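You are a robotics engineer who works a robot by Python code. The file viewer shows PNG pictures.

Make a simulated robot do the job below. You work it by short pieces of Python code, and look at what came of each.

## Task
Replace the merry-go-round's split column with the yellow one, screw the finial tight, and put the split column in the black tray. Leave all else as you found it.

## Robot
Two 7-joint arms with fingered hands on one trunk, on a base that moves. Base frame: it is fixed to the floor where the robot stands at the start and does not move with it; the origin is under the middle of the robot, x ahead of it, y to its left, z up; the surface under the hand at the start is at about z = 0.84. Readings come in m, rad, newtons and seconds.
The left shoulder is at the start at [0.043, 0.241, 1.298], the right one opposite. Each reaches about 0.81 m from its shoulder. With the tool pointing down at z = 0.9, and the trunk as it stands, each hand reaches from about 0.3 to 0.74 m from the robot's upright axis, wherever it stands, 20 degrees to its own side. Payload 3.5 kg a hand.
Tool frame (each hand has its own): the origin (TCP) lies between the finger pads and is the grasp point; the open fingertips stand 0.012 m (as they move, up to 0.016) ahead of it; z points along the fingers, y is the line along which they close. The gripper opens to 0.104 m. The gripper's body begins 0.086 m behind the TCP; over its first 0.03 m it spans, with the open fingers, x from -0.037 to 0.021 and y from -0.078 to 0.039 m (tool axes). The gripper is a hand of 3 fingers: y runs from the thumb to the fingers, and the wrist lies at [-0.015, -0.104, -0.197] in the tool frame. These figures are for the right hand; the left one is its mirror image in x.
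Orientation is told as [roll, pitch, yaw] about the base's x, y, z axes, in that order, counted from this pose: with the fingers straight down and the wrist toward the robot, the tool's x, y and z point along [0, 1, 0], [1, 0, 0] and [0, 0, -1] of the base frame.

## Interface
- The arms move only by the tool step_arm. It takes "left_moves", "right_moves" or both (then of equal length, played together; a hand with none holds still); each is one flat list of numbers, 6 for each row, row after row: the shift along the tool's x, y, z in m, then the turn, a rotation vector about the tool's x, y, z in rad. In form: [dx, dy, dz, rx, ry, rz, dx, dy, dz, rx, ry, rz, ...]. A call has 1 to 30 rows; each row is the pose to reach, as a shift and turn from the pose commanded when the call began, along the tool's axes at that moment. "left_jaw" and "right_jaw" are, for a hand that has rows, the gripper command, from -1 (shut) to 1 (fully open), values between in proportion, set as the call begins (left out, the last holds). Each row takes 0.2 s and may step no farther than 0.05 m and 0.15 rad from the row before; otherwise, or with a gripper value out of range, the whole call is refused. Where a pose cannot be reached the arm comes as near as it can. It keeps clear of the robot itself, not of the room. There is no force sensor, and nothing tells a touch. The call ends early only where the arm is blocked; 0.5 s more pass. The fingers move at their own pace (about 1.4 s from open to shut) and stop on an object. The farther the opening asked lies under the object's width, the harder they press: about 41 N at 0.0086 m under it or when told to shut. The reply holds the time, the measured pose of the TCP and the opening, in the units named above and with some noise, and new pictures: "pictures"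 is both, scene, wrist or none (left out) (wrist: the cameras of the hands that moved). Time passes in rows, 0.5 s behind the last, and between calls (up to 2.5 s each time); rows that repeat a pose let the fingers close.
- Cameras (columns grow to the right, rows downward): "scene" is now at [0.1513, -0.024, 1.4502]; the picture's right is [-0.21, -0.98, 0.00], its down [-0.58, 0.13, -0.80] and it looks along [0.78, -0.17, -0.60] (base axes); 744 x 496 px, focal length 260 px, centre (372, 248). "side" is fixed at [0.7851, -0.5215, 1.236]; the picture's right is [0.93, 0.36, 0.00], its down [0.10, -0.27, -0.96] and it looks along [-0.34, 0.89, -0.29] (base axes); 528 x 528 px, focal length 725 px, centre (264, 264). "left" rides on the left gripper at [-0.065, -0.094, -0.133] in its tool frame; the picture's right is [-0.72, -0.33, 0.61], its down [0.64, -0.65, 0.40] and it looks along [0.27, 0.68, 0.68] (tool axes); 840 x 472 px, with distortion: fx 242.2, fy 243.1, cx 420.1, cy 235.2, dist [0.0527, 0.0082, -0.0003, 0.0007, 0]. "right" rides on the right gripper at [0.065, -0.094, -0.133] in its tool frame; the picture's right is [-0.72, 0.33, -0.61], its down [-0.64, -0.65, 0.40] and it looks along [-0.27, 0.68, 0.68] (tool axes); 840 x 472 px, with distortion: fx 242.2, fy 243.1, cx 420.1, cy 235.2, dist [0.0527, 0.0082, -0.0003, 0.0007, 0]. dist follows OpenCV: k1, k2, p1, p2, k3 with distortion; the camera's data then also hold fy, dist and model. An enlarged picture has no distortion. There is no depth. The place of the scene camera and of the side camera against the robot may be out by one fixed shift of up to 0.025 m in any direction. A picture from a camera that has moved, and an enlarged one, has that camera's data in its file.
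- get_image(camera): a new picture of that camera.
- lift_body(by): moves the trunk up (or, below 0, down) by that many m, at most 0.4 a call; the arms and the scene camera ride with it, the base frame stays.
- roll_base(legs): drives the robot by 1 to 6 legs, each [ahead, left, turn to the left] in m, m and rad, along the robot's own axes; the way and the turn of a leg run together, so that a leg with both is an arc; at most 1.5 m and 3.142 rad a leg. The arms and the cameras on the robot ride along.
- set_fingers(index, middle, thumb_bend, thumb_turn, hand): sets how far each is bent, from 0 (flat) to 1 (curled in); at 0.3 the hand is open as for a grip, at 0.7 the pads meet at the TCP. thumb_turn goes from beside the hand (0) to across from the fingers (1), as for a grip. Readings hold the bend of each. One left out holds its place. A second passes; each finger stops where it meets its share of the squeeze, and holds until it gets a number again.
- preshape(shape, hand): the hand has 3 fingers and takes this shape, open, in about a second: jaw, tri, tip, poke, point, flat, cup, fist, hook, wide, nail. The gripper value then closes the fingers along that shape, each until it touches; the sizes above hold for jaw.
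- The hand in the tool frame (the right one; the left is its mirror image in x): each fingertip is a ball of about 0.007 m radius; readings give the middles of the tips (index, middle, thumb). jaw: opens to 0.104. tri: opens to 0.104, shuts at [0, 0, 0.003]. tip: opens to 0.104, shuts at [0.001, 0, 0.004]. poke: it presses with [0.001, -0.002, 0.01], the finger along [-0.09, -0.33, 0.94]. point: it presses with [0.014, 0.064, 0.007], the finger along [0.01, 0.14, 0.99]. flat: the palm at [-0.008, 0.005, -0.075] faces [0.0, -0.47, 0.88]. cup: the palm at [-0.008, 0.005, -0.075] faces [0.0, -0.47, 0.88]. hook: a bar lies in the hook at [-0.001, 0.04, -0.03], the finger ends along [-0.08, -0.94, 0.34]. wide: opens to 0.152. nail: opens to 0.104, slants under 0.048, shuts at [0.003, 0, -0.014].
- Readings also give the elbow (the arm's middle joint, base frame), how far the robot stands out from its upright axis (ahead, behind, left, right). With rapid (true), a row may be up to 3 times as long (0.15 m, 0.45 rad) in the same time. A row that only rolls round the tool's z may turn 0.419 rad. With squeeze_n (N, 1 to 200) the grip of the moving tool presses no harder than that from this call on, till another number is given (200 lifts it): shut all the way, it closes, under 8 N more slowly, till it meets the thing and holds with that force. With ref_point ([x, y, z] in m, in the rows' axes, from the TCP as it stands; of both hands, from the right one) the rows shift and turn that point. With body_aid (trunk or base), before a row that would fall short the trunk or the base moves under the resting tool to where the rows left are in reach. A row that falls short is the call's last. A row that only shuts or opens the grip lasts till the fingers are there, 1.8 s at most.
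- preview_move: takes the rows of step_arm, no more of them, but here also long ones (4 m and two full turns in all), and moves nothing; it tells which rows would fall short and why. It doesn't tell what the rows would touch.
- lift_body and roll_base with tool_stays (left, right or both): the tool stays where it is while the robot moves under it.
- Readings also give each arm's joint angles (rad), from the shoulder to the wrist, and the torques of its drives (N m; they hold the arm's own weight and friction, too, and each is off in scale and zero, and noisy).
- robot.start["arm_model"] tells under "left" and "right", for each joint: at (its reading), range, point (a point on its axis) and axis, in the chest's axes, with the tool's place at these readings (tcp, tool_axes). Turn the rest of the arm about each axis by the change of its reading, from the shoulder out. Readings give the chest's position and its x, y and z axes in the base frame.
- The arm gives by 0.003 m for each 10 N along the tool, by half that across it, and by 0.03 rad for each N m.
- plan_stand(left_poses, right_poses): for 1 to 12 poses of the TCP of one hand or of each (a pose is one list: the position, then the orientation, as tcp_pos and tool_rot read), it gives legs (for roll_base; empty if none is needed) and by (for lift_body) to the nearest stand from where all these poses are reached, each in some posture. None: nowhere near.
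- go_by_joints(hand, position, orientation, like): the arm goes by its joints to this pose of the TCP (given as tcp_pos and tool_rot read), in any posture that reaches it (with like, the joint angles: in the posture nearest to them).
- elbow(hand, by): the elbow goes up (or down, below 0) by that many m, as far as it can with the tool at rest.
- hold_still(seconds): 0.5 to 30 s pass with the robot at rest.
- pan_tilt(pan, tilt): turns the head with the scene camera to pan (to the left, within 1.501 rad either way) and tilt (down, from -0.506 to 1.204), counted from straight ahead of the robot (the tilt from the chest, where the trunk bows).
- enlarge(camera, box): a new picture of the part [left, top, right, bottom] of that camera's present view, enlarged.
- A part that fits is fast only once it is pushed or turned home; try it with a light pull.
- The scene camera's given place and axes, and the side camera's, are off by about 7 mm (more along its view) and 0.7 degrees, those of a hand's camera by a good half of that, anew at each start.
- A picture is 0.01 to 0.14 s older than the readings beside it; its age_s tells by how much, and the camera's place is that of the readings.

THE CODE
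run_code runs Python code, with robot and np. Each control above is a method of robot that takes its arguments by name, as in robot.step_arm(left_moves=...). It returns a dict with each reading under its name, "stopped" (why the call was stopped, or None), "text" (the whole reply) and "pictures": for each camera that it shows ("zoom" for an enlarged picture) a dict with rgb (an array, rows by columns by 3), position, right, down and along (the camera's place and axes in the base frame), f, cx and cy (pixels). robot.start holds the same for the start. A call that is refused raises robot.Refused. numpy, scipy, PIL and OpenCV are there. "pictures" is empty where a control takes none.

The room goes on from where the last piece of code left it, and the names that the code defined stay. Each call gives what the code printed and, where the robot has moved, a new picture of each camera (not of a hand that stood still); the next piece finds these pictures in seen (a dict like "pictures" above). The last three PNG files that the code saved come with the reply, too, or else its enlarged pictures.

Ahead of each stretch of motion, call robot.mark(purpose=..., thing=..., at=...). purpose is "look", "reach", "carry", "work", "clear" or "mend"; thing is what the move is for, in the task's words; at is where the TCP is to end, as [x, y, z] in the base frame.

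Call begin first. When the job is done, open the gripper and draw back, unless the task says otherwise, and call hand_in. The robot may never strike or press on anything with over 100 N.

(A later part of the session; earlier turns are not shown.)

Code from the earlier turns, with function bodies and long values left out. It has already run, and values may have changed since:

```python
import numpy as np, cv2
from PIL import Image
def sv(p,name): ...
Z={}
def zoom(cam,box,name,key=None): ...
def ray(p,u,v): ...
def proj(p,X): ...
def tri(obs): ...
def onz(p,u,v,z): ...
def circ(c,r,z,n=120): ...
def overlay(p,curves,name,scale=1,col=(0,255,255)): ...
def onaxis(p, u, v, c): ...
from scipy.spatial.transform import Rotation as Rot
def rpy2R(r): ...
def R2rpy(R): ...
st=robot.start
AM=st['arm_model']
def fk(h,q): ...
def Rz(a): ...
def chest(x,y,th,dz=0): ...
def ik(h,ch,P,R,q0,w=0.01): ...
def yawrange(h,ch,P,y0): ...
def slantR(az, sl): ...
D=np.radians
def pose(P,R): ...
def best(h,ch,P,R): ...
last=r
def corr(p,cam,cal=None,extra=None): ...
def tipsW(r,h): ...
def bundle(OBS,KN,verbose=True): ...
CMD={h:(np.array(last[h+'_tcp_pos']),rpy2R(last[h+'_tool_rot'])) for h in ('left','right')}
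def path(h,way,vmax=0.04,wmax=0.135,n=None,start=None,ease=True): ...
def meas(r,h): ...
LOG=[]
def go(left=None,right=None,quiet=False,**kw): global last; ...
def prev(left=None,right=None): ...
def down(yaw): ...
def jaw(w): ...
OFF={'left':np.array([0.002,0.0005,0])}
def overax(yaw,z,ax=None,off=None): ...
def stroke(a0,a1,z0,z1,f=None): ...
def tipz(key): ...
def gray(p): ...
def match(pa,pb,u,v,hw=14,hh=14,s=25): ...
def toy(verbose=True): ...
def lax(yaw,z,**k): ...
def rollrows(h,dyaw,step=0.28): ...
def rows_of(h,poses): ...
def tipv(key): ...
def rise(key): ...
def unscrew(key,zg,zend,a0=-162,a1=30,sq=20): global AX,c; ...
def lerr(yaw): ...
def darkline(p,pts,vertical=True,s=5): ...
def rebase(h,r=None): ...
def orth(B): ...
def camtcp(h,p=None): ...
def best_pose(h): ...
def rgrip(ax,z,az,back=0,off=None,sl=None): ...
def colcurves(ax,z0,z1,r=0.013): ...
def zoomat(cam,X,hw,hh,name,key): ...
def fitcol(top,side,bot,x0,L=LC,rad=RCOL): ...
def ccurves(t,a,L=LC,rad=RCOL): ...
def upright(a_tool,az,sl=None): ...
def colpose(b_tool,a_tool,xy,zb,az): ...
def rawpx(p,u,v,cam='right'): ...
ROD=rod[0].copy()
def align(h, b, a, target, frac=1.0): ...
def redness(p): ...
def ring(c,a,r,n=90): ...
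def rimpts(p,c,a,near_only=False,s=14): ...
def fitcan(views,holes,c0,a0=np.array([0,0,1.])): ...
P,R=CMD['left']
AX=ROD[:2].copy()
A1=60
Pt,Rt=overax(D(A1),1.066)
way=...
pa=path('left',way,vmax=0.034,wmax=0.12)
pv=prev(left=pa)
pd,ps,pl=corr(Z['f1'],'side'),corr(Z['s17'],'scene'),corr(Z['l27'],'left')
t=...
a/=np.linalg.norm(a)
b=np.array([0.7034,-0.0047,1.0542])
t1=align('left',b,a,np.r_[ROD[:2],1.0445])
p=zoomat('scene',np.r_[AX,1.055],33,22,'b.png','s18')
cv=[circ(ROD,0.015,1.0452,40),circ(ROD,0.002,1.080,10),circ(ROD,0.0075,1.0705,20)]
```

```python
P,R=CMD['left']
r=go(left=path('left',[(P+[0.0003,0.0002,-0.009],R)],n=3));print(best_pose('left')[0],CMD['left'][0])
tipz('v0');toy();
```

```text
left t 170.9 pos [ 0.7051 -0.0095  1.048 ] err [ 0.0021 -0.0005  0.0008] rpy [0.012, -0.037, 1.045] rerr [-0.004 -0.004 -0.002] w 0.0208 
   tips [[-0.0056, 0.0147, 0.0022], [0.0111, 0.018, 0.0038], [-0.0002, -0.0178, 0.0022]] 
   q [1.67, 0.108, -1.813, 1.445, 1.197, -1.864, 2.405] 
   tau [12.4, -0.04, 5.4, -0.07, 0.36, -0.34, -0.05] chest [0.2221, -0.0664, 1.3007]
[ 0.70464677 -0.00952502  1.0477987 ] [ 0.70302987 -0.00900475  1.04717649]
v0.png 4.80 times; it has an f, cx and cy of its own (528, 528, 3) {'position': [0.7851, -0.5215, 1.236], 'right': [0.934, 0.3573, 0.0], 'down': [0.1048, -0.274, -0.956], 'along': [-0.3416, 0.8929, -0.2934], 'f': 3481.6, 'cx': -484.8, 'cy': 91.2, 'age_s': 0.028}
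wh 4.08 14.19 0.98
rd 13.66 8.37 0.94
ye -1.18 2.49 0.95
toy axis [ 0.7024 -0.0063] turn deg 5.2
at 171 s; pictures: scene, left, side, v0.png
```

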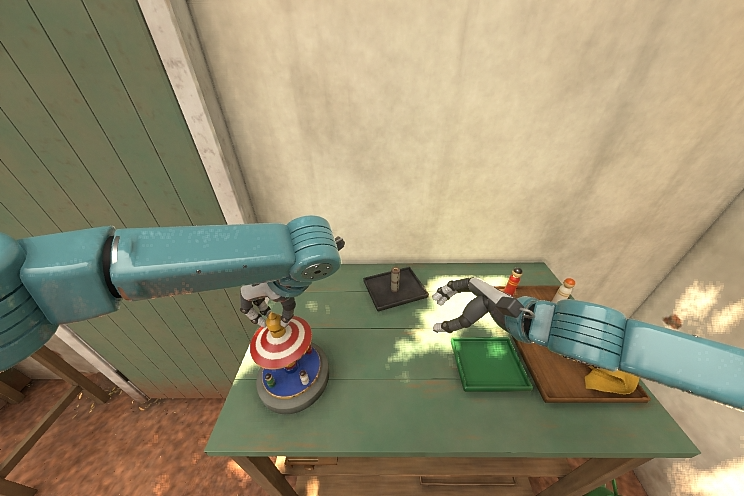

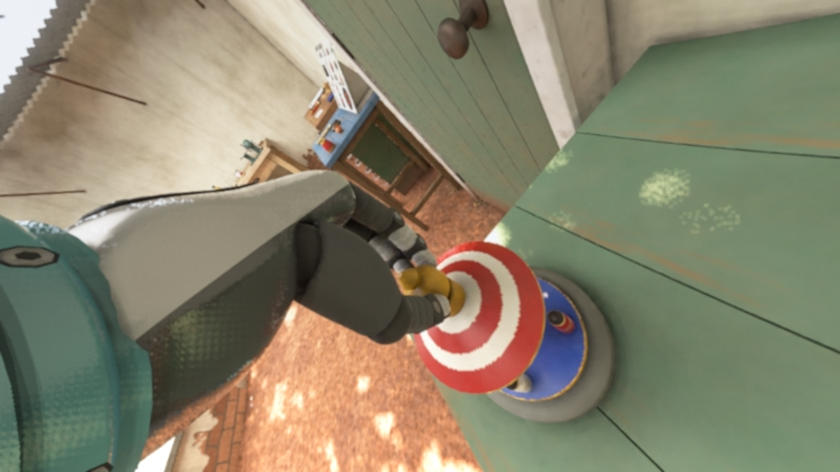

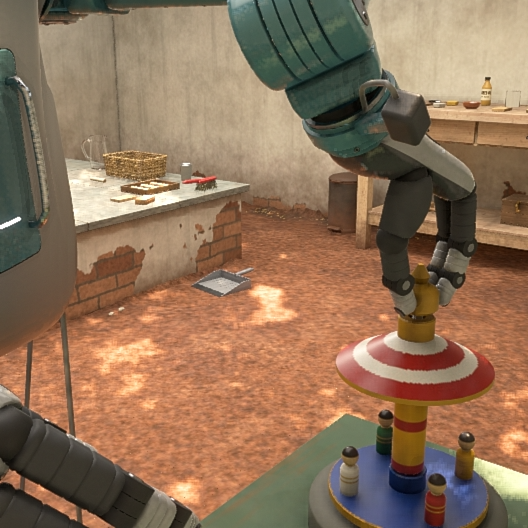

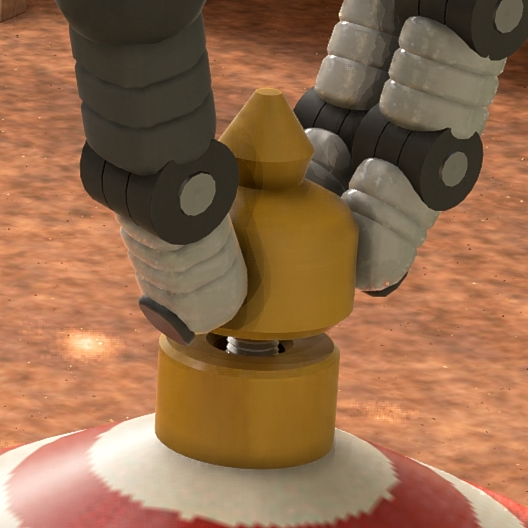

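```python
robot.mark(purpose='work',thing='finial',at=[0.702,-0.006,1.042])
P,R=CMD['left'];piv=P+R@np.array([0.003,0.0004,0])
def turnabout(P,R,piv,ang,dz,n=None):
    n=n or int(abs(ang)/D(7))+1
    return [(piv+Rz(ang*k/n)@(P-piv)+[0,0,dz*k/n],Rz(ang*k/n)@R) for k in range(1,n+1)]
pa=path('left',turnabout(P,R,piv,D(-218),-0.0020),n=30);print(len(pa));pv=prev(left=pa)
if 'every row' in pv['text']:
    r=go(left=pa);print(best_pose('left')[0],CMD['left'][0])
    tipz('v1');c,_=toy()
    zoomat('scene',np.r_[AX,1.05],33,22,'b.png','s19');
```

```text
30
every row is in reach
left fingertips at the last pose, as now bent (base frame): [[0.683, -0.004, 1.044], [0.687, -0.021, 1.043], [0.716, 0.003, 1.044]]
left t 177.2 pos [ 0.6997 -0.0042  1.0471] err [-0.0002  0.      0.0019] rpy [0.029, -0.043, -2.762] rerr [-0.012  0.    -0.004] w 0.0207 
   tips [[-0.0054, 0.0136, 0.0036], [0.0108, 0.0166, 0.0025], [-0.0021, -0.0182, 0.0032]] 
   q [1.557, 0.051, -1.669, 0.525, 2.183, -1.854, -2.194] 
   tau [14.38, -2.53, 3.83, 0.93, 1.31, -0.1, -0.09] chest [0.2212, -0.0643, 1.2993]
[ 0.70070383 -0.00372164  1.04664954] [ 0.69987772 -0.00422942  1.04517649]
v1.png 4.80 times; it has an f, cx and cy of its own (528, 528, 3) {'position': [0.7851, -0.5215, 1.236], 'right': [0.934, 0.3573, 0.0], 'down': [0.1048, -0.274, -0.956], 'along': [-0.3416, 0.8929, -0.2934], 'f': 3481.6, 'cx': -484.8, 'cy': 91.2, 'age_s': 0.02}
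wh 3.97 14.24 0.98
rd 13.52 8.45 0.93
ye -1.37 2.33 0.8
toy axis [ 0.7024 -0.0063] turn deg 5.2
at 177 s; pictures: scene, left, side, v1.png, b.png
```

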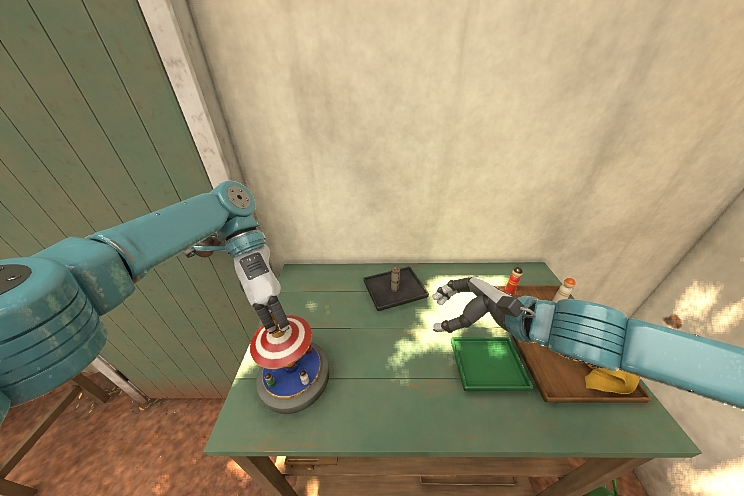

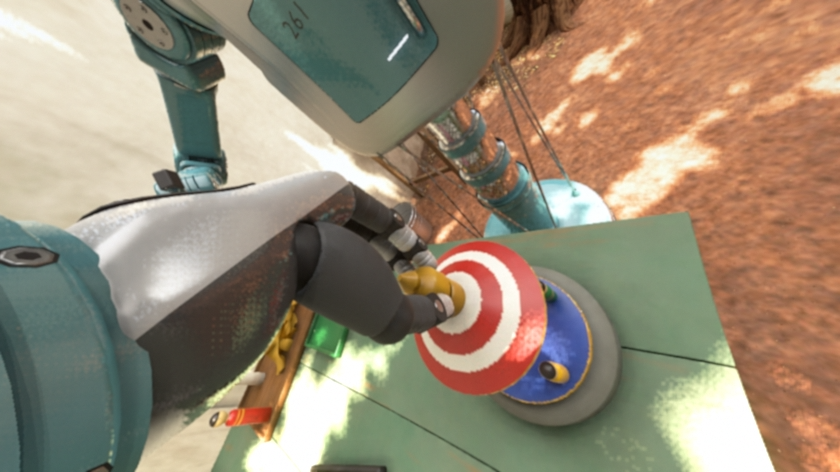

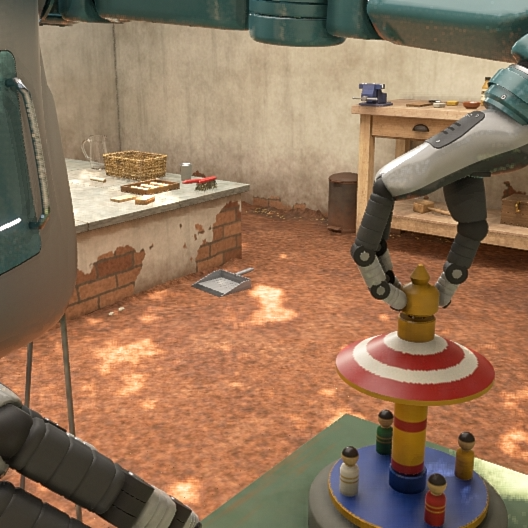

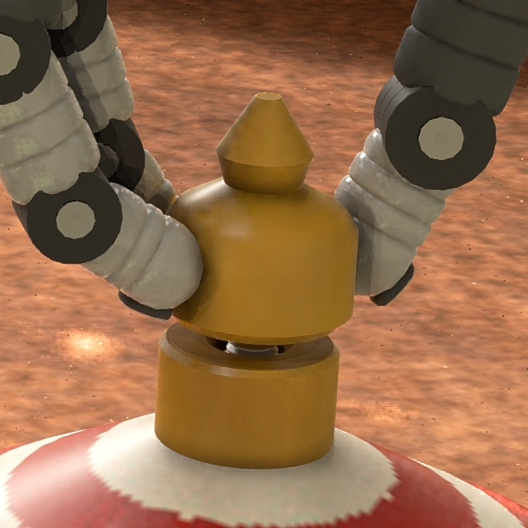

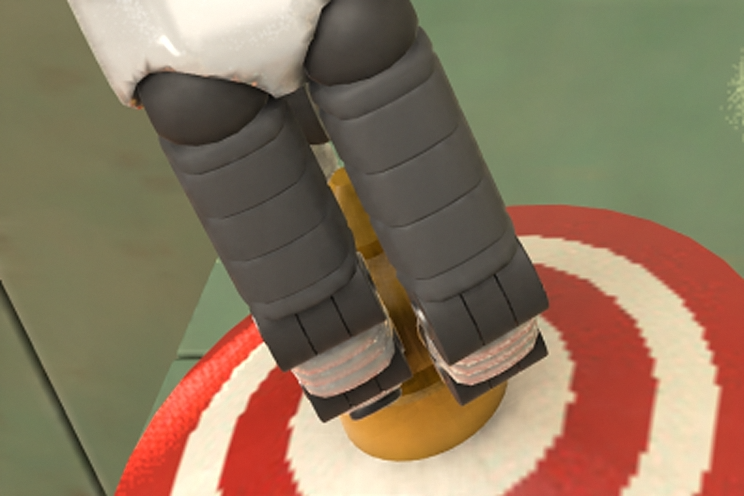

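```python
def tiprow(key):
    # row of the tip's top edge, against the reddish ground
    im=np.asarray(Z[key]['rgb']).astype(np.uint8);hsv=cv2.cvtColor(cv2.GaussianBlur(im,(0,0),1),cv2.COLOR_RGB2HSV).astype(int)
    m=(hsv[...,0]>=17)&(hsv[...,0]<30)&(hsv[...,1]>110)
    ys=np.where(m[70:,262:272].mean(1)>0.8)[0]
    for y in ys:
        if m[70+y:70+y+15,264:270].mean()>0.9: return 70+y
print({k:tiprow(k) for k in ('t3','t5','u4a','u5a','u6a','u7a','u8a','v0','v1')})
OFF['left']=np.array([0.0016,0.0002,0])
def screw(key,zg,zend,a0=62,a1=-162,sq=18,first=False,n=30):
    global c,AX
    cur=np.degrees(R2rpy(CMD['left'][1])[2])
    r=go(left=[CMD['left']],left_jaw=jaw(0.050),quiet=True)
    CMD['left']=(best_pose('left')[0],meas(last,'left')[1])
    rows=rollrows('left',D(a0-8-cur))
    rows+=path('left',[overax(D(a0),zg)],start=rows[-1],n=2,ease=False)
    pr=robot.preview_move(left_moves=rows_of('left',rows))
    if 'every row' not in pr['text']: print(pr['text']);return
    r=go(left=rows,quiet=True)
    c,p=toy(False);AX=c.copy()
    P,R=best_pose('left');d=R.T@(np.r_[c,zg]-P)-OFF['left'];print(np.round(P,4),'off by (tool)',np.round(d,4),last['left_tool_rot'])
    E=P-CMD['left'][0]
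    if np.linalg.norm(d)>0.002:
        Pn,Rn=overax(D(a0),zg);r=go(left=[(Pn-0.8*E,Rn)],left_jaw=jaw(0.038),quiet=True);E=0.8*E
    else: E=overax(D(a0),zg)[0]-CMD['left'][0]
    r=go(left=[CMD['left']],left_jaw=-1,squeeze_n=sq,quiet=True)
    def f(y,z): P,R=overax(y,z);return P-E*(0.4+0.6*(np.degrees(y)+162)/(a0+162)),R
    pa=path('left',stroke(a0,a1,zg,zend,f),n=n)
    pr=robot.preview_move(left_moves=rows_of('left',pa))
    if 'every row' not in pr['text']: print(pr['text']);return
    r=go(left=pa)
    tipz(key);print('tip row',tiprow(key));c,p=toy(False)
screw('v2',1.0470,1.0455)
```

```text
{'t3': np.int64(109), 't5': np.int64(113), 'u4a': np.int64(108), 'u5a': np.int64(104), 'u6a': np.int64(99), 'u7a': np.int64(95), 'u8a': np.int64(91), 'v0': np.int64(89), 'v1': np.int64(94)}
toy axis [ 0.7024 -0.0064] turn deg 5.1
[ 0.7026 -0.0075  1.0472] off by (tool) [-0.0009  0.0007  0.0002] [-0.003, 0.003, 1.088]
left t 191.6 pos [ 0.7002 -0.0038  1.0454] err [-0.0019  0.0009 -0.0001] rpy [0.007, -0.013, -2.822] rerr [-0.011  0.01   0.005] w 0.0196 
   tips [[-0.007, 0.0149, 0.0041], [0.0104, 0.0148, 0.0029], [-0.0007, -0.0203, 0.0036]] 
   q [1.557, 0.007, -1.691, 0.48, 2.147, -1.874, -2.25] 
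   tau [13.84, -0.05, 3.05, -0.03, 0.22, -0.84, 0.16] chest [0.2211, -0.0664, 1.3023]
v2.png 4.80 times; it has an f, cx and cy of its own (528, 528, 3) {'position': [0.7851, -0.5215, 1.236], 'right': [0.934, 0.3573, 0.0], 'down': [0.1048, -0.274, -0.956], 'along': [-0.3416, 0.8929, -0.2934], 'f': 3481.6, 'cx': -484.8, 'cy': 91.2, 'age_s': 0.035}
tip row 99
toy axis [ 0.7022 -0.0062] turn deg 5.4
at 192 s; pictures: scene, left, side, v2.png
```

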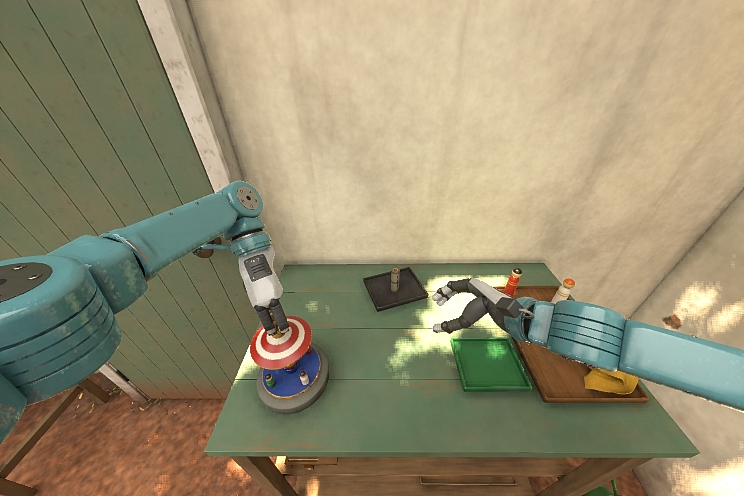

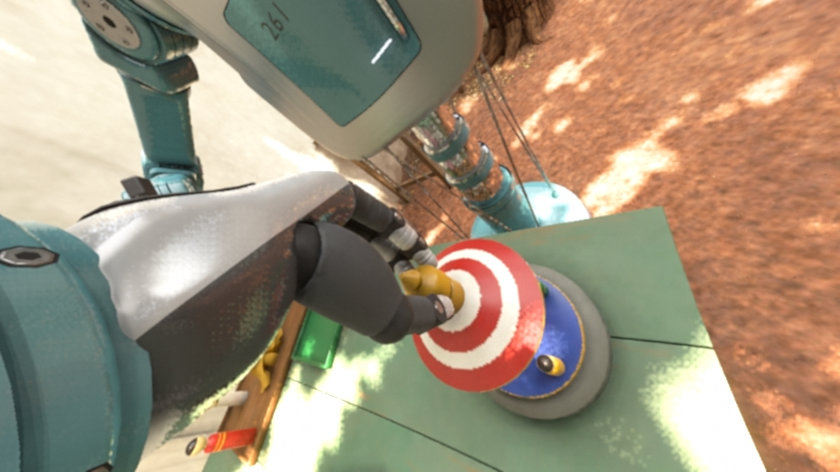

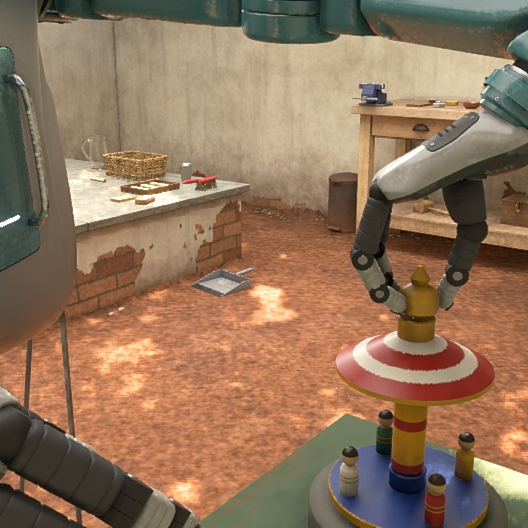

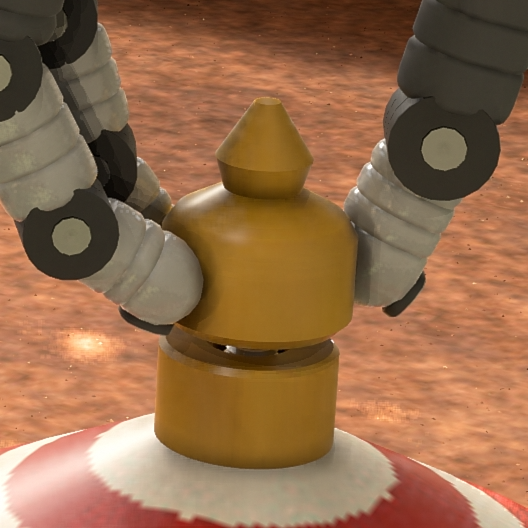

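```python
row=tiprow('v2')
for key,zg in (('v3',1.0463),('v4',1.0455),('v5',1.0447)):
    screw(key,zg,zg-0.0013)
    if key not in Z or not 2<=tiprow(key)-row<=8 or np.linalg.norm(c-ROD[:2])>0.004: print('check');break
    row=tiprow(key)
```

```text
toy axis [ 0.7024 -0.0063] turn deg 5.2
[ 0.7042 -0.0081  1.0467] off by (tool) [0.0009 0.0005 0.0004] [0.002, -0.001, 1.08]
left t 206.1 pos [ 0.7015 -0.0035  1.0468] err [-0.0006  0.0012  0.0018] rpy [0.006, -0.001, -2.825] rerr [-0.006 -0.001  0.002] w 0.0189 
   tips [[-0.0067, 0.0163, 0.0033], [0.0114, 0.0163, 0.0038], [-0.0024, -0.0177, 0.0035]] 
   q [1.569, 0.003, -1.738, 0.485, 2.185, -1.859, -2.257] 
   tau [15.73, -1.01, 3.73, -0.21, 0.75, 0.06, -0.05] chest [0.2206, -0.0654, 1.3034]
v3.png 4.80 times; it has an f, cx and cy of its own (528, 528, 3) {'position': [0.7851, -0.5215, 1.236], 'right': [0.934, 0.3573, 0.0], 'down': [0.1048, -0.274, -0.956], 'along': [-0.3416, 0.8929, -0.2934], 'f': 3481.6, 'cx': -484.8, 'cy': 91.2, 'age_s': 0.036}
tip row 105
toy axis [ 0.7023 -0.0062] turn deg 5.3
toy axis [ 0.7024 -0.0063] turn deg 5.2
[ 0.7038 -0.0072  1.0436] off by (tool) [ 0.0001 -0.0001 -0.0019] [-0.001, -0.002, 1.082]
left t 219.6 pos [ 0.702  -0.0031  1.0428] err [-0.0001  0.0016 -0.0014] rpy [0.005, 0.003, -2.828] rerr [-0.004 -0.004 -0.001] w 0.0184 
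   tips [[-0.0062, 0.0173, 0.0032], [0.0106, 0.017, 0.0054], [-0.0018, -0.0179, 0.002]] 
   q [1.583, 0.009, -1.768, 0.499, 2.211, -1.852, -2.257] 
   tau [17.78, -0.11, 4.56, -0.79, 0.59, 0.74, -0.01] chest [0.2215, -0.0643, 1.2986]
v4.png 4.80 times; it has an f, cx and cy of its own (528, 528, 3) {'position': [0.7851, -0.5215, 1.236], 'right': [0.934, 0.3573, 0.0], 'down': [0.1048, -0.274, -0.956], 'along': [-0.3416, 0.8929, -0.2934], 'f': 3481.6, 'cx': -484.8, 'cy': 91.2, 'age_s': 0.027}
tip row 109
toy axis [ 0.7024 -0.0063] turn deg 5.3
toy axis [ 0.7025 -0.0064] turn deg 5.2
[ 0.6998 -0.0076  1.0444] off by (tool) [-0.0033  0.0021 -0.0003] [0.006, 0.006, 1.086]
left t 233.4 pos [ 0.7022 -0.0038  1.0436] err [-0.0012  0.0009  0.0001] rpy [0.001, 0.0, -2.824] rerr [-0.001 -0.     0.003] w 0.0215 
   tips [[-0.0066, 0.0155, 0.0037], [0.0102, 0.0185, 0.0042], [-0.0004, -0.0183, 0.0027]] 
   q [1.58, 0.003, -1.772, 0.485, 2.215, -1.855, -2.258] 
   tau [16.69, -0.32, 4.02, -0.76, 0.54, 0.27, -0.03] chest [0.2217, -0.0651, 1.2994]
v5.png 4.80 times; it has an f, cx and cy of its own (528, 528, 3) {'position': [0.7851, -0.5215, 1.236], 'right': [0.934, 0.3573, 0.0], 'down': [0.1048, -0.274, -0.956], 'along': [-0.3416, 0.8929, -0.2934], 'f': 3481.6, 'cx': -484.8, 'cy': 91.2, 'age_s': 0.029}
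tip row 114
toy axis [ 0.7024 -0.0063] turn deg 5.3
at 233 s; pictures: scene, side, v3.png, v4.png, v5.png
```

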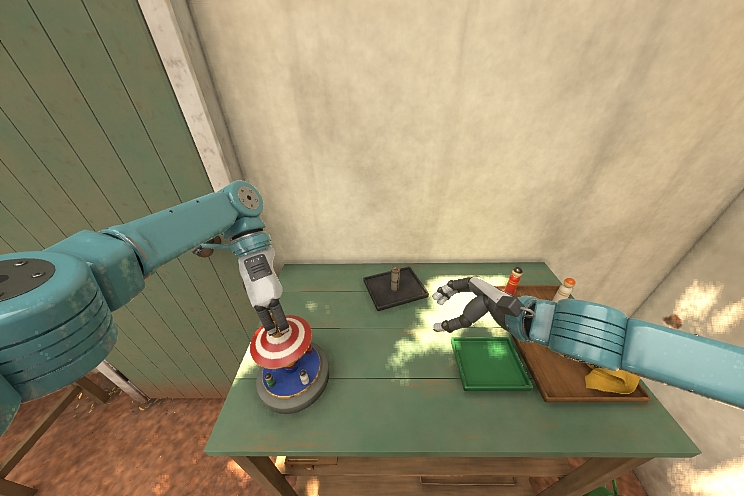

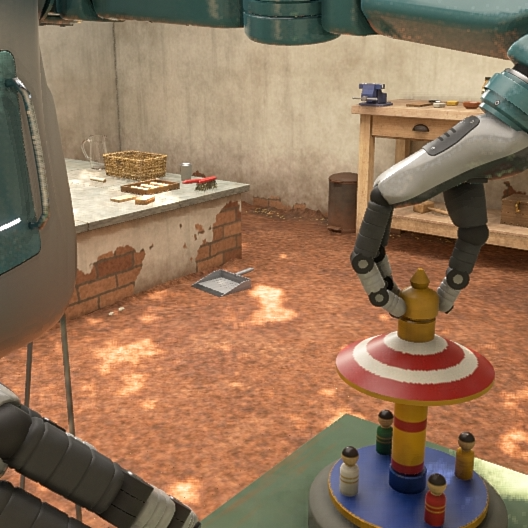

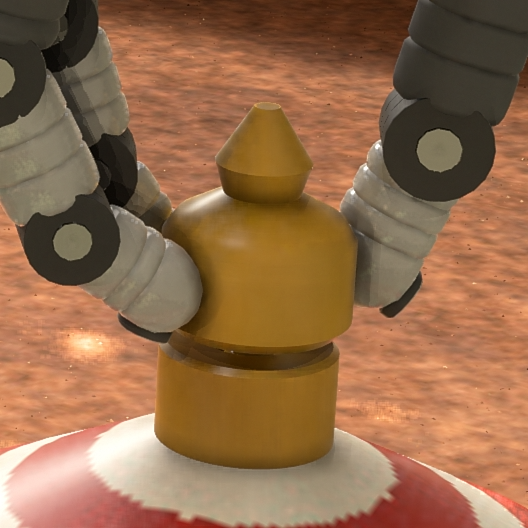

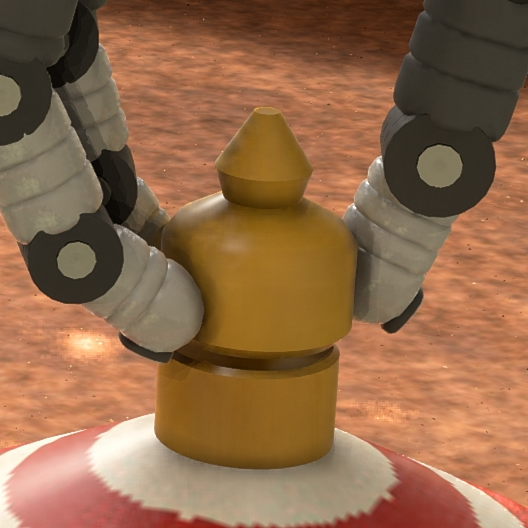

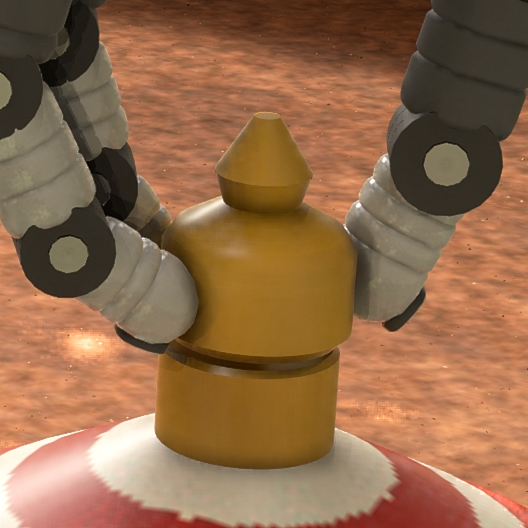

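```python
screw('v6',1.0442,1.0432)
```

```text
toy axis [ 0.7025 -0.0064] turn deg 5.2
[ 0.7024 -0.008   1.0427] off by (tool) [-0.0009  0.0013 -0.0015] [0.004, -0.003, 1.081]
left t 247.3 pos [ 0.7021 -0.0042  1.0439] err [-0.0005  0.0003  0.0002] rpy [0.002, -0.002, -2.835] rerr [-0.003  0.001 -0.008] w 0.0202 
   tips [[-0.0072, 0.0172, 0.0038], [0.0109, 0.0171, 0.0017], [-0.0002, -0.0182, 0.0034]] 
   q [1.564, -0.012, -1.731, 0.45, 2.166, -1.874, -2.278] 
   tau [15.12, -0.09, 3.03, -1.22, 0.07, 0.13, -0.03] chest [0.2217, -0.0641, 1.3021]
v6.png 4.80 times; it has an f, cx and cy of its own (528, 528, 3) {'position': [0.7851, -0.5215, 1.236], 'right': [0.934, 0.3573, 0.0], 'down': [0.1048, -0.274, -0.956], 'along': [-0.3416, 0.8929, -0.2934], 'f': 3481.6, 'cx': -484.8, 'cy': 91.2, 'age_s': 0.021}
tip row 119
toy axis [ 0.7024 -0.0063] turn deg 5.3
at 247 s; pictures: scene, side, v6.png
```

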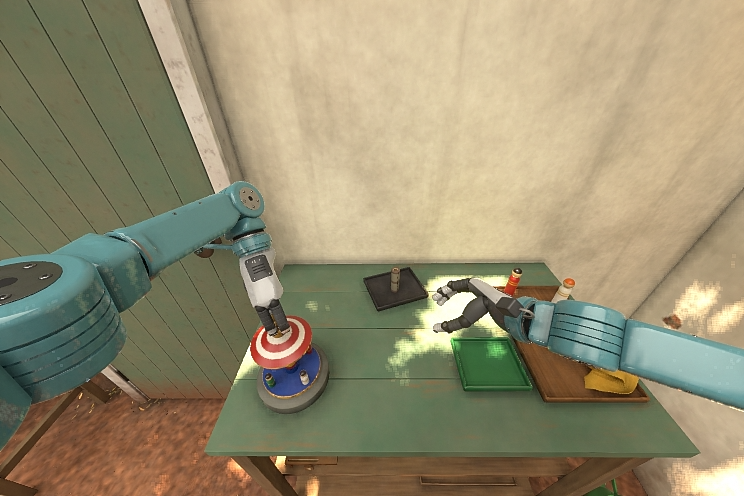

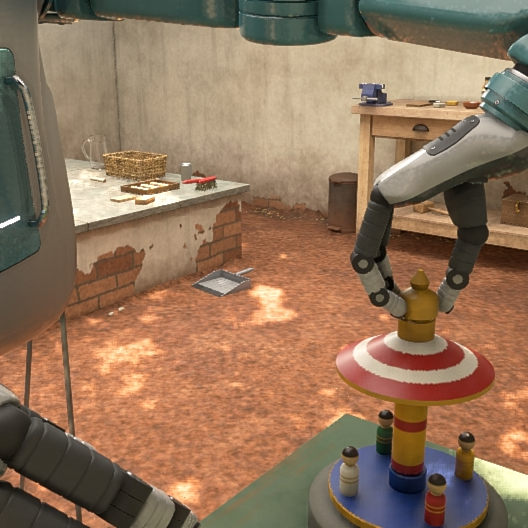

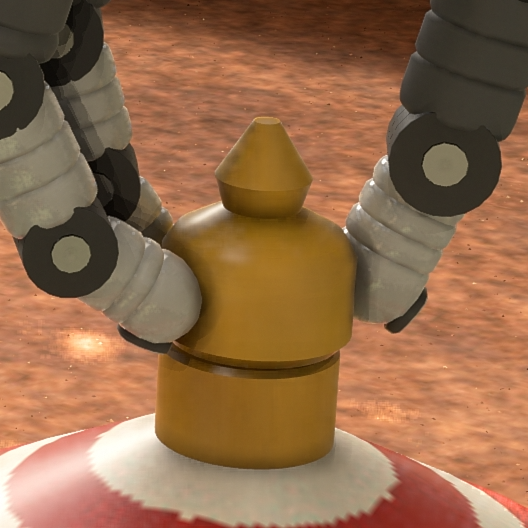

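```python
screw('v7',1.0435,1.0430,a0=62,a1=-13,sq=32,n=12)
zoom('left',[371,237,491,327],'b.png','l30');
```

```text
toy axis [ 0.7025 -0.0063] turn deg 5.1
[ 0.7023 -0.0095  1.0436] off by (tool) [-0.0002  0.0027  0.0001] [-0.001, 0.005, 1.086]
left t 257.2 pos [ 0.701  -0.0118  1.0438] err [-0.0018 -0.0054  0.0009] rpy [0.001, -0.005, -0.228] rerr [-0.    -0.005 -0.001] w 0.0166 
   tips [[-0.0098, 0.0096, 0.0016], [0.01, 0.0186, 0.0054], [-0.001, -0.016, 0.0019]] 
   q [1.923, 0.463, -2.112, 1.923, 0.944, -0.977, 1.578] 
   tau [13.71, 3.43, 4.53, -3.28, -0.58, -1.21, -0.11] chest [0.2216, -0.0662, 1.2973]
v7.png 4.80 times; it has an f, cx and cy of its own (528, 528, 3) {'position': [0.7851, -0.5215, 1.236], 'right': [0.934, 0.3573, 0.0], 'down': [0.1048, -0.274, -0.956], 'along': [-0.3416, 0.8929, -0.2934], 'f': 3481.6, 'cx': -484.8, 'cy': 91.2, 'age_s': 0.024}
tip row 120
toy axis [ 0.7024 -0.0062] turn deg 5.1
b.png 5.33 times; it has an f, cx and cy of its own (475, 840, 3) {'position': [0.5931, -0.052, 1.1762], 'right': [-0.4784, -0.6252, -0.6167], 'down': [-0.4891, 0.7729, -0.4041], 'along': [0.7293, 0.1083, -0.6756], 'f': 1290.5, 'cx': 362.7, 'cy': -9.5, 'age_s': 0.04}
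at 257 s; pictures: scene, left, side, v7.png, b.png
```

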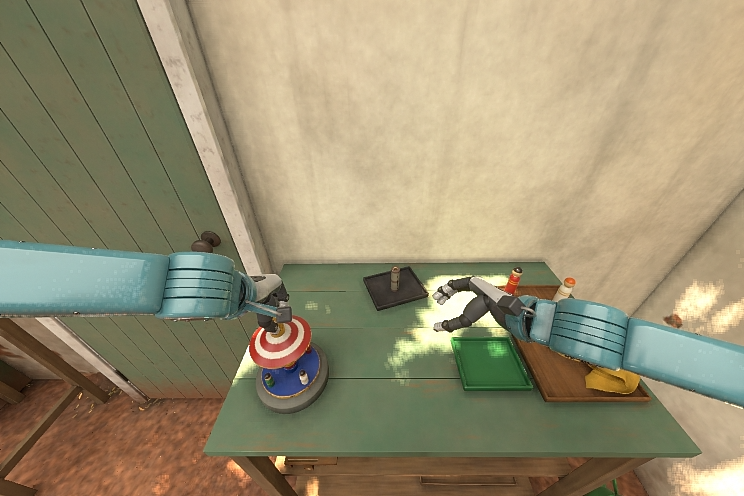

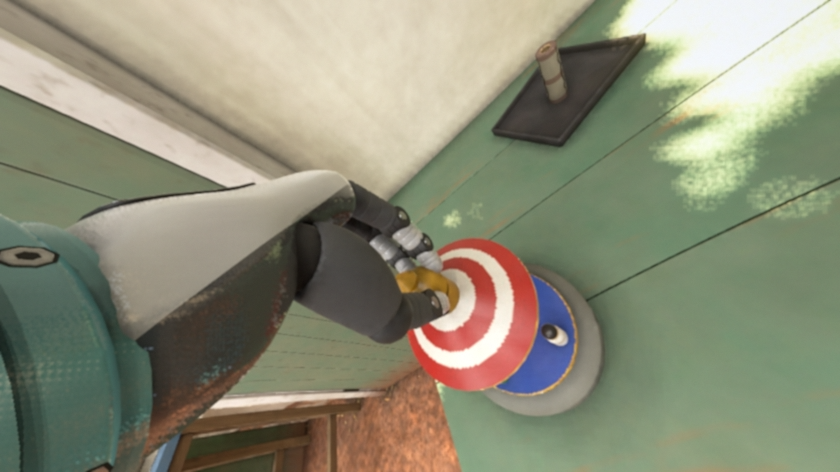

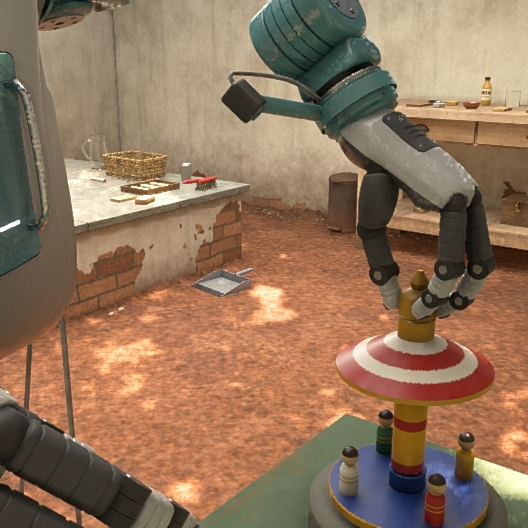

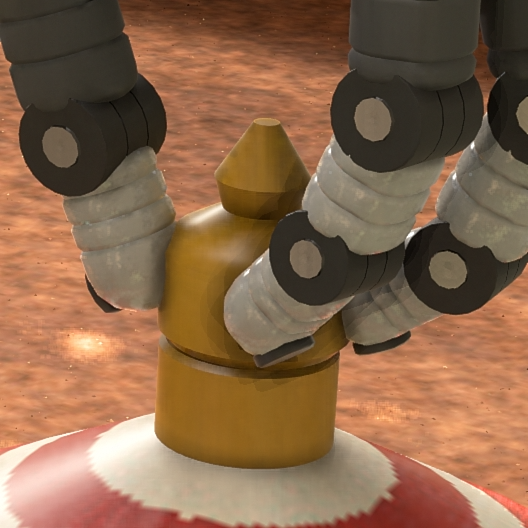

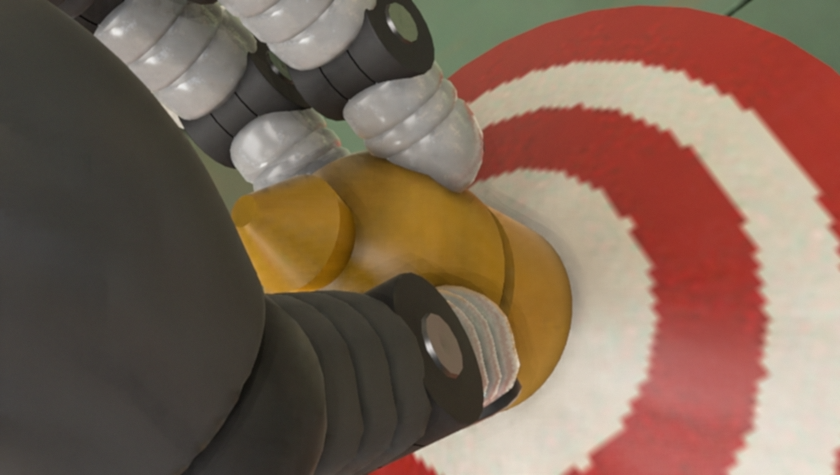

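```python
def jac(h,q,CAx):
    m=AM[h];R=np.eye(3);t=np.zeros(3);axs=[];pts=[];Rs=[]
    for i in range(7):
        a=np.array(m['axis'][i]);a=a/np.linalg.norm(a);pt=np.array(m['point'][i])
        axs.append(CAx@R@a);pts.append(CAx@(R@pt+t))
        Ri=Rot.from_rotvec(a*(q[i]-m['at'][i])).as_matrix();t=R@(pt-Ri@pt)+t;R=R@Ri;Rs.append(CAx@R)
    tcp=CAx@(R@np.array(m['tcp'])+t)
    J=np.array([np.r_[np.cross(axs[i],tcp-pts[i]),axs[i]] for i in range(7)])
    Y=np.zeros((7,28+7))
    for k in range(7):
        for i in range(k+1):
            Y[i,4*k]=np.cross(axs[i],pts[k]-pts[i])[2]
            for d in range(3): Y[i,4*k+1+d]=np.cross(axs[i],Rs[k][:,d])[2]
        Y[k,28+k]=1
    return J,Y
free=[l for l in LOG if l['left_gripper_width']>0.036 or 122<l['t']<158 or 168<l['t']<170.5 or 112<l['t']<113]
free=list({tuple(np.round(l['left_joint angles'],2)):l for l in free}.values())+[st]
Ys=[jac('left',l['left_joint angles'],np.array(l['chest axes']).T)[1] for l in free];Ts=[np.array(l['left_joint torques']) for l in free]
sg=np.array([.6,.6,.5,.5,.15,.15,.06])
A=np.vstack([y/sg[:,None] for y in Ys]);bb=np.concatenate([t/sg for t in Ts])
lam=np.r_[np.tile([1/30,1/2,1/2,1/2],7),1/sg]
th=np.linalg.solve(A.T@A+np.diag(lam**2),A.T@bb)
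res=np.array([t-y@th for y,t in zip(Ys,Ts)]);print(len(free),'resid',np.round(res.std(0),2));sg=np.maximum(res.std(0),0.05)
def wrench(l):
    J,Y=jac('left',l['left_joint angles'],np.array(l['chest axes']).T);d=np.array(l['left_joint torques'])-Y@th
    A=J/sg[:,None];H=A.T@A+np.diag(1/np.array([30,30,30,0.3,0.3,1.])**2);w=np.linalg.solve(H,A.T@(d/sg))
    return np.round(w,2),np.round(np.sqrt(np.diag(np.linalg.inv(H))),2)
for l in LOG:
    if l['left_gripper_width']<0.03 and (l['t']<20 or l['t']>170): print(l['t'],round(np.degrees(l['left_tool_rot'][2])),*wrench(l))
def crop(k,dy): return cv2.resize(np.asarray(Z[k]['rgb']).astype(np.uint8)[dy-55:dy+45,140:360],None,fx=3.5,fy=3.5,interpolation=cv2.INTER_CUBIC)
Image.fromarray(np.vstack([crop('side_top',310),crop('v6',374),crop('v7',374)])).save('a.png')
```

```text
41 resid [0.41 0.37 0.26 0.23 0.12 0.06 0.04]
10.2 -162 [ 0.75  0.18  0.59 -0.11  0.04  0.02] [1.38 0.67 0.68 0.15 0.28 0.11]
11.8 -142 [ 0.46 -0.63  2.61  0.13  0.12 -0.15] [1.3  0.66 0.65 0.15 0.26 0.13]
14.5 -60 [ 4.02 -2.72  3.97 -0.2   0.22 -0.1 ] [0.98 0.88 0.74 0.18 0.22 0.15]
17.4 28 [ 6.34 -3.03  5.48  0.27  0.14  0.22] [0.82 0.96 0.72 0.2  0.18 0.12]
170.9 60 [-2.19 -0.49 -1.91  0.02  0.16  0.05] [0.87 0.97 0.69 0.21 0.17 0.14]
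177.2 -158 [-2.43 -4.67 -2.37  0.02  0.03 -0.15] [1.42 0.66 0.68 0.15 0.28 0.12]
185.2 62 [-1.53 -0.75  0.14 -0.03 -0.06 -0.05] [0.87 0.94 0.72 0.21 0.17 0.13]
191.6 -162 [-2.86  0.64 -2.36  0.09 -0.01 -0.07] [1.41 0.67 0.69 0.15 0.28 0.11]
199.7 62 [-1.14  0.77  0.78 -0.21 -0.08 -0.06] [0.87 0.94 0.72 0.21 0.17 0.13]
206.1 -162 [ 0.59 -2.81 -0.74  0.04 -0.01 -0.08] [1.4  0.68 0.69 0.15 0.28 0.11]
213.1 62 [ 0.52 -0.9  -0.19  0.33  0.15  0.16] [0.87 0.94 0.72 0.21 0.17 0.13]
219.6 -162 [ 4.15 -3.51  1.54  0.04 -0.13  0.08] [1.39 0.68 0.68 0.15 0.28 0.11]
227.0 62 [-1.    1.52  1.57 -0.11 -0.18 -0.04] [0.87 0.93 0.72 0.21 0.18 0.13]
233.4 -162 [ 2.42 -2.44  0.46  0.04 -0.04 -0.03] [1.4  0.68 0.68 0.15 0.28 0.11]
240.7 62 [ 0.98 -1.64  0.27  0.32  0.24  0.22] [0.87 0.94 0.72 0.21 0.17 0.13]
247.3 -162 [ 2.62 -0.65 -2.39  0.04  0.11 -0.08] [1.41 0.67 0.69 0.15 0.28 0.1 ]
254.4 62 [ 0.96 -0.46 -0.35  0.21  0.24  0.17] [0.87 0.94 0.72 0.21 0.17 0.13]
257.2 -13 [ 3.42  6.4   1.18 -0.16  0.41 -0.16] [0.87 0.99 0.89 0.18 0.2  0.11]
at 257 s; pictures: a.png
```

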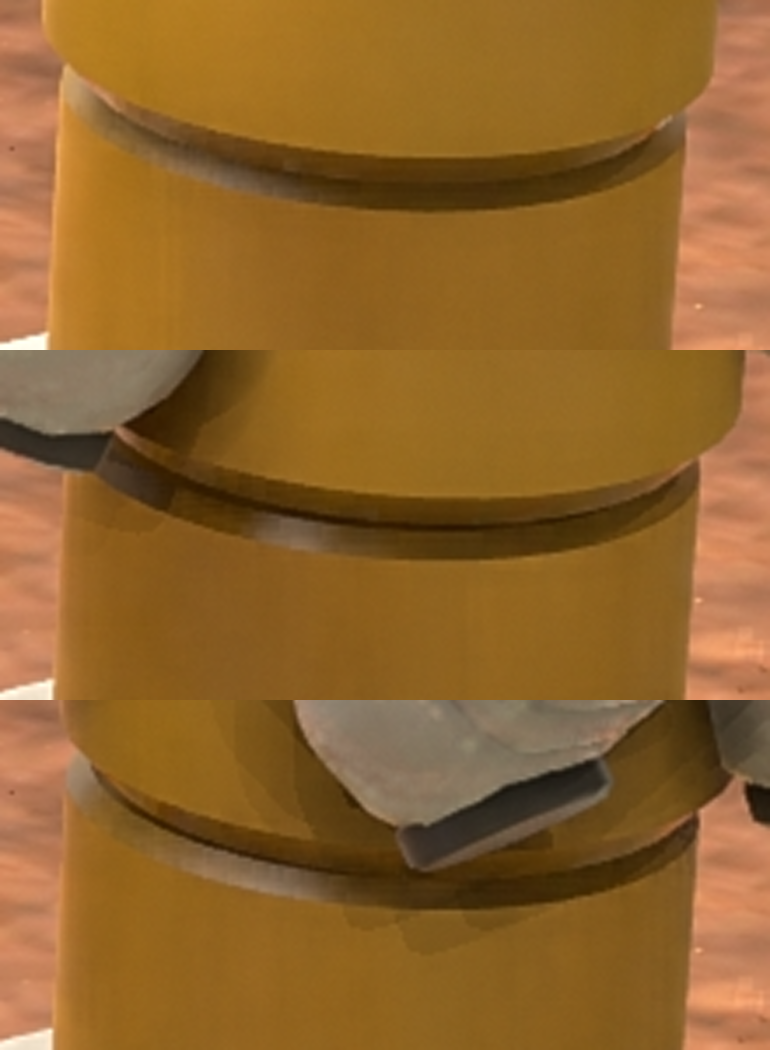

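```python
r=go(left=[CMD['left']],left_jaw=jaw(0.041))
c,_=toy();AX=c.copy()
P,R=best_pose('left');print(P,'axis in tool',np.round(R.T@(np.r_[c,P[2]]-P),4),wrench(last))
p=zoom('left',[371,237,491,327],'b.png','l31');print(proj(corr(p,'left'),np.r_[c,1.0666]))
tipz('v7b');print(tiprow('v7b'))
```

```text
left t 258.6 pos [ 0.7013 -0.0074  1.0447] err [-0.0015 -0.001   0.0018] rpy [0.003, 0.001, -0.218] rerr [0.003 0.    0.009] w 0.0428 
   tips [[-0.0054, 0.028, 0.0045], [0.0098, 0.0283, 0.0042], [-0.0001, -0.0289, 0.0023]] 
   q [1.925, 0.466, -2.114, 1.918, 0.953, -0.979, 1.573] 
   tau [12.54, -0.09, 6.45, -1.15, -0.48, -0.05, 0.13] chest [0.2219, -0.0655, 1.2985]
wh 3.93 14.12 0.98
rd 13.28 8.13 0.94
ye -1.19 2.58 0.95
toy axis [ 0.7024 -0.0063] turn deg 5.1
[ 0.70152528 -0.00630181  1.04426695] axis in tool [ 0.0002  0.0008 -0.    ] (array([-0.16, -1.43,  0.11,  0.3 , -0.07,  0.22]), array([0.87, 0.98, 0.89, 0.18, 0.2 , 0.11]))
b.png 5.33 times; it has an f, cx and cy of its own (475, 840, 3) {'position': [0.5961, -0.049, 1.1765], 'right': [-0.4757, -0.6289, -0.6149], 'down': [-0.4963, 0.7692, -0.4027], 'along': [0.7261, 0.1137, -0.678], 'f': 1290.5, 'cx': 362.7, 'cy': -9.5, 'age_s': 0.045}
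[[280.8944369  196.26621811]]
v7b.png 4.80 times; it has an f, cx and cy of its own (528, 528, 3) {'position': [0.7851, -0.5215, 1.236], 'right': [0.934, 0.3573, 0.0], 'down': [0.1048, -0.274, -0.956], 'along': [-0.3416, 0.8929, -0.2934], 'f': 3481.6, 'cx': -484.8, 'cy': 91.2, 'age_s': 0.03}
119
at 259 s; pictures: scene, left, side, b.png, v7b.png
```

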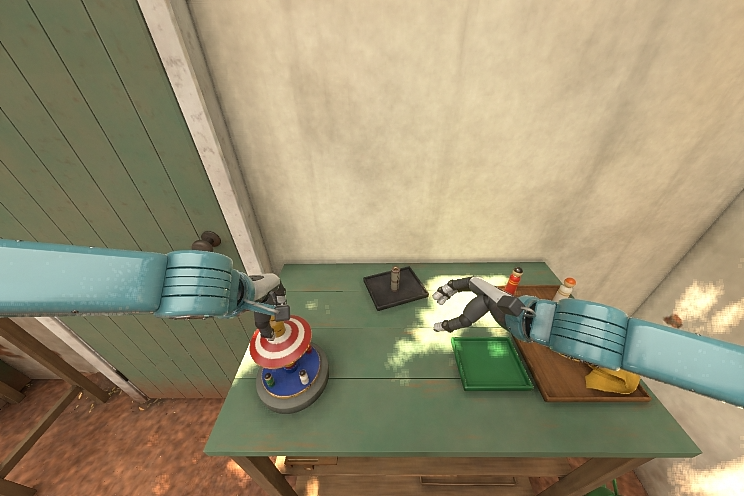

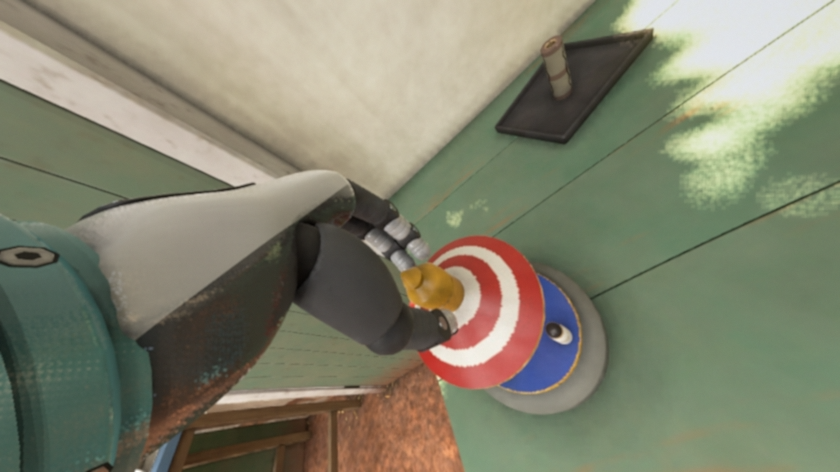

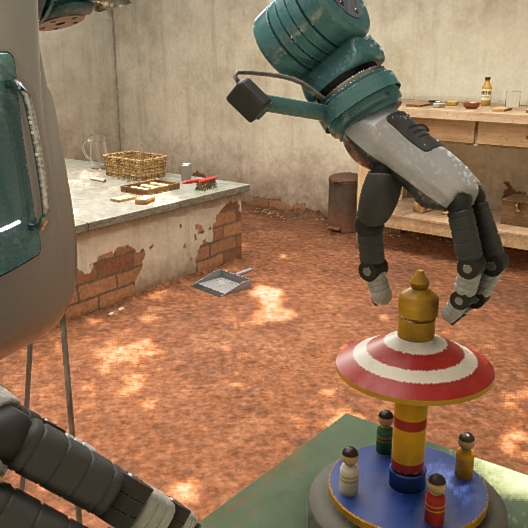

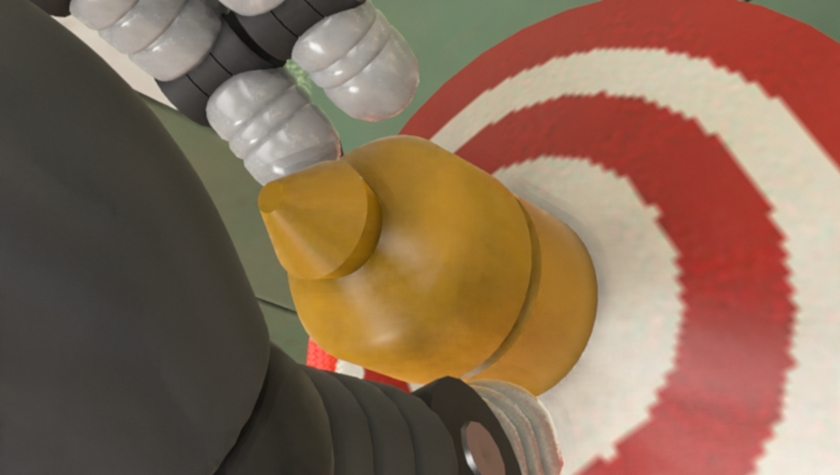

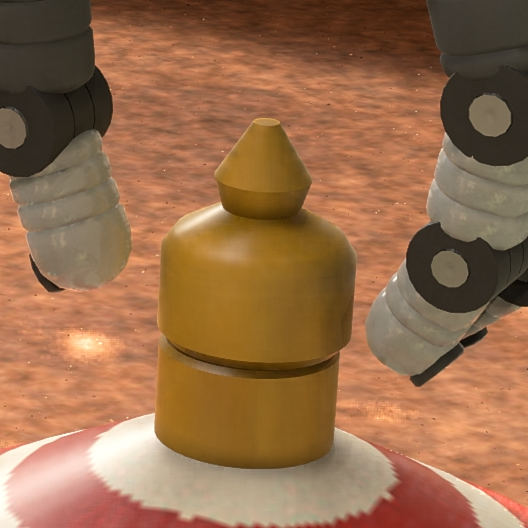

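```python
P,R=CMD['left']
r=go(left=[(P+[0.0004,-0.0002,-0.0014],R)],quiet=True)
r=go(left=[CMD['left']],left_jaw=jaw(0.018),squeeze_n=41);print(wrench(last))
zoom('left',[371,237,491,327],'a.png','l32')
P,R=CMD['left'];piv=P+R@np.array([0.001,0.0003,0])
r=go(left=path('left',turnabout(P,R,piv,D(-25),-0.0002),n=6));print(wrench(last))
c,_=toy()
zoom('left',[371,237,491,327],'b.png','l33');tipz('v8');print(tiprow('v8'))
```

```text
left t 260.4 pos [ 0.7005 -0.0071  1.0425] err [-0.0027 -0.0005  0.001 ] rpy [0.001, 0.003, -0.222] rerr [0.002 0.003 0.005] w 0.0196 
   tips [[-0.0084, 0.016, 0.0024], [0.0117, 0.0169, 0.003], [-0.0019, -0.0179, 0.0024]] 
   q [1.92, 0.464, -2.112, 1.916, 0.953, -0.976, 1.573] 
   tau [14.34, 2.4, 5.95, -2.55, -0.85, -0.72, -0.02] chest [0.2218, -0.0654, 1.2985]
(array([ 1.81,  3.94,  2.94, -0.1 ,  0.1 , -0.09]), array([0.87, 0.98, 0.89, 0.18, 0.2 , 0.11]))
a.png 5.33 times; it has an f, cx and cy of its own (475, 840, 3) {'position': [0.5947, -0.051, 1.1757], 'right': [-0.4794, -0.6288, -0.6122], 'down': [-0.497, 0.7695, -0.4011], 'along': [0.7233, 0.112, -0.6814], 'f': 1290.5, 'cx': 362.7, 'cy': -9.5, 'age_s': 0.019}
left t 262.1 pos [ 0.7    -0.0068  1.0426] err [-0.0029 -0.0005  0.0013] rpy [-0.001, -0.002, -0.66] rerr [-0.002 -0.001  0.003] w 0.0214 
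   tips [[-0.0063, 0.0162, 0.0028], [0.011, 0.0176, 0.0028], [-0.0009, -0.0178, 0.0023]] 
   q [1.944, 0.541, -2.18, 1.864, 1.093, -0.614, 1.031] 
   tau [12.67, 1.21, 5.15, -3.16, -0.68, -0.33, -0.04] chest [0.2209, -0.0655, 1.3022]
(array([ 4.61,  1.19, -2.52,  0.07,  0.08, -0.  ]), array([0.94, 0.99, 0.94, 0.17, 0.23, 0.12]))
wh 3.97 14.11 0.98
rd 13.4 8.1 0.94
ye -1.12 2.58 0.96
toy axis [ 0.7024 -0.0062] turn deg 5.1
b.png 5.33 times; it has an f, cx and cy of its own (475, 840, 3) {'position': [0.5864, -0.001, 1.1755], 'right': [-0.698, -0.3689, -0.6137], 'down': [-0.1229, 0.906, -0.4049], 'along': [0.7055, -0.2073, -0.6778], 'f': 1290.5, 'cx': 362.7, 'cy': -9.5, 'age_s': 0.026}
v8.png 4.80 times; it has an f, cx and cy of its own (528, 528, 3) {'position': [0.7851, -0.5215, 1.236], 'right': [0.934, 0.3573, 0.0], 'down': [0.1048, -0.274, -0.956], 'along': [-0.3416, 0.8929, -0.2934], 'f': 3481.6, 'cx': -484.8, 'cy': 91.2, 'age_s': 0.044}
120
at 262 s; pictures: scene, left, side, a.png, b.png, v8.png
```

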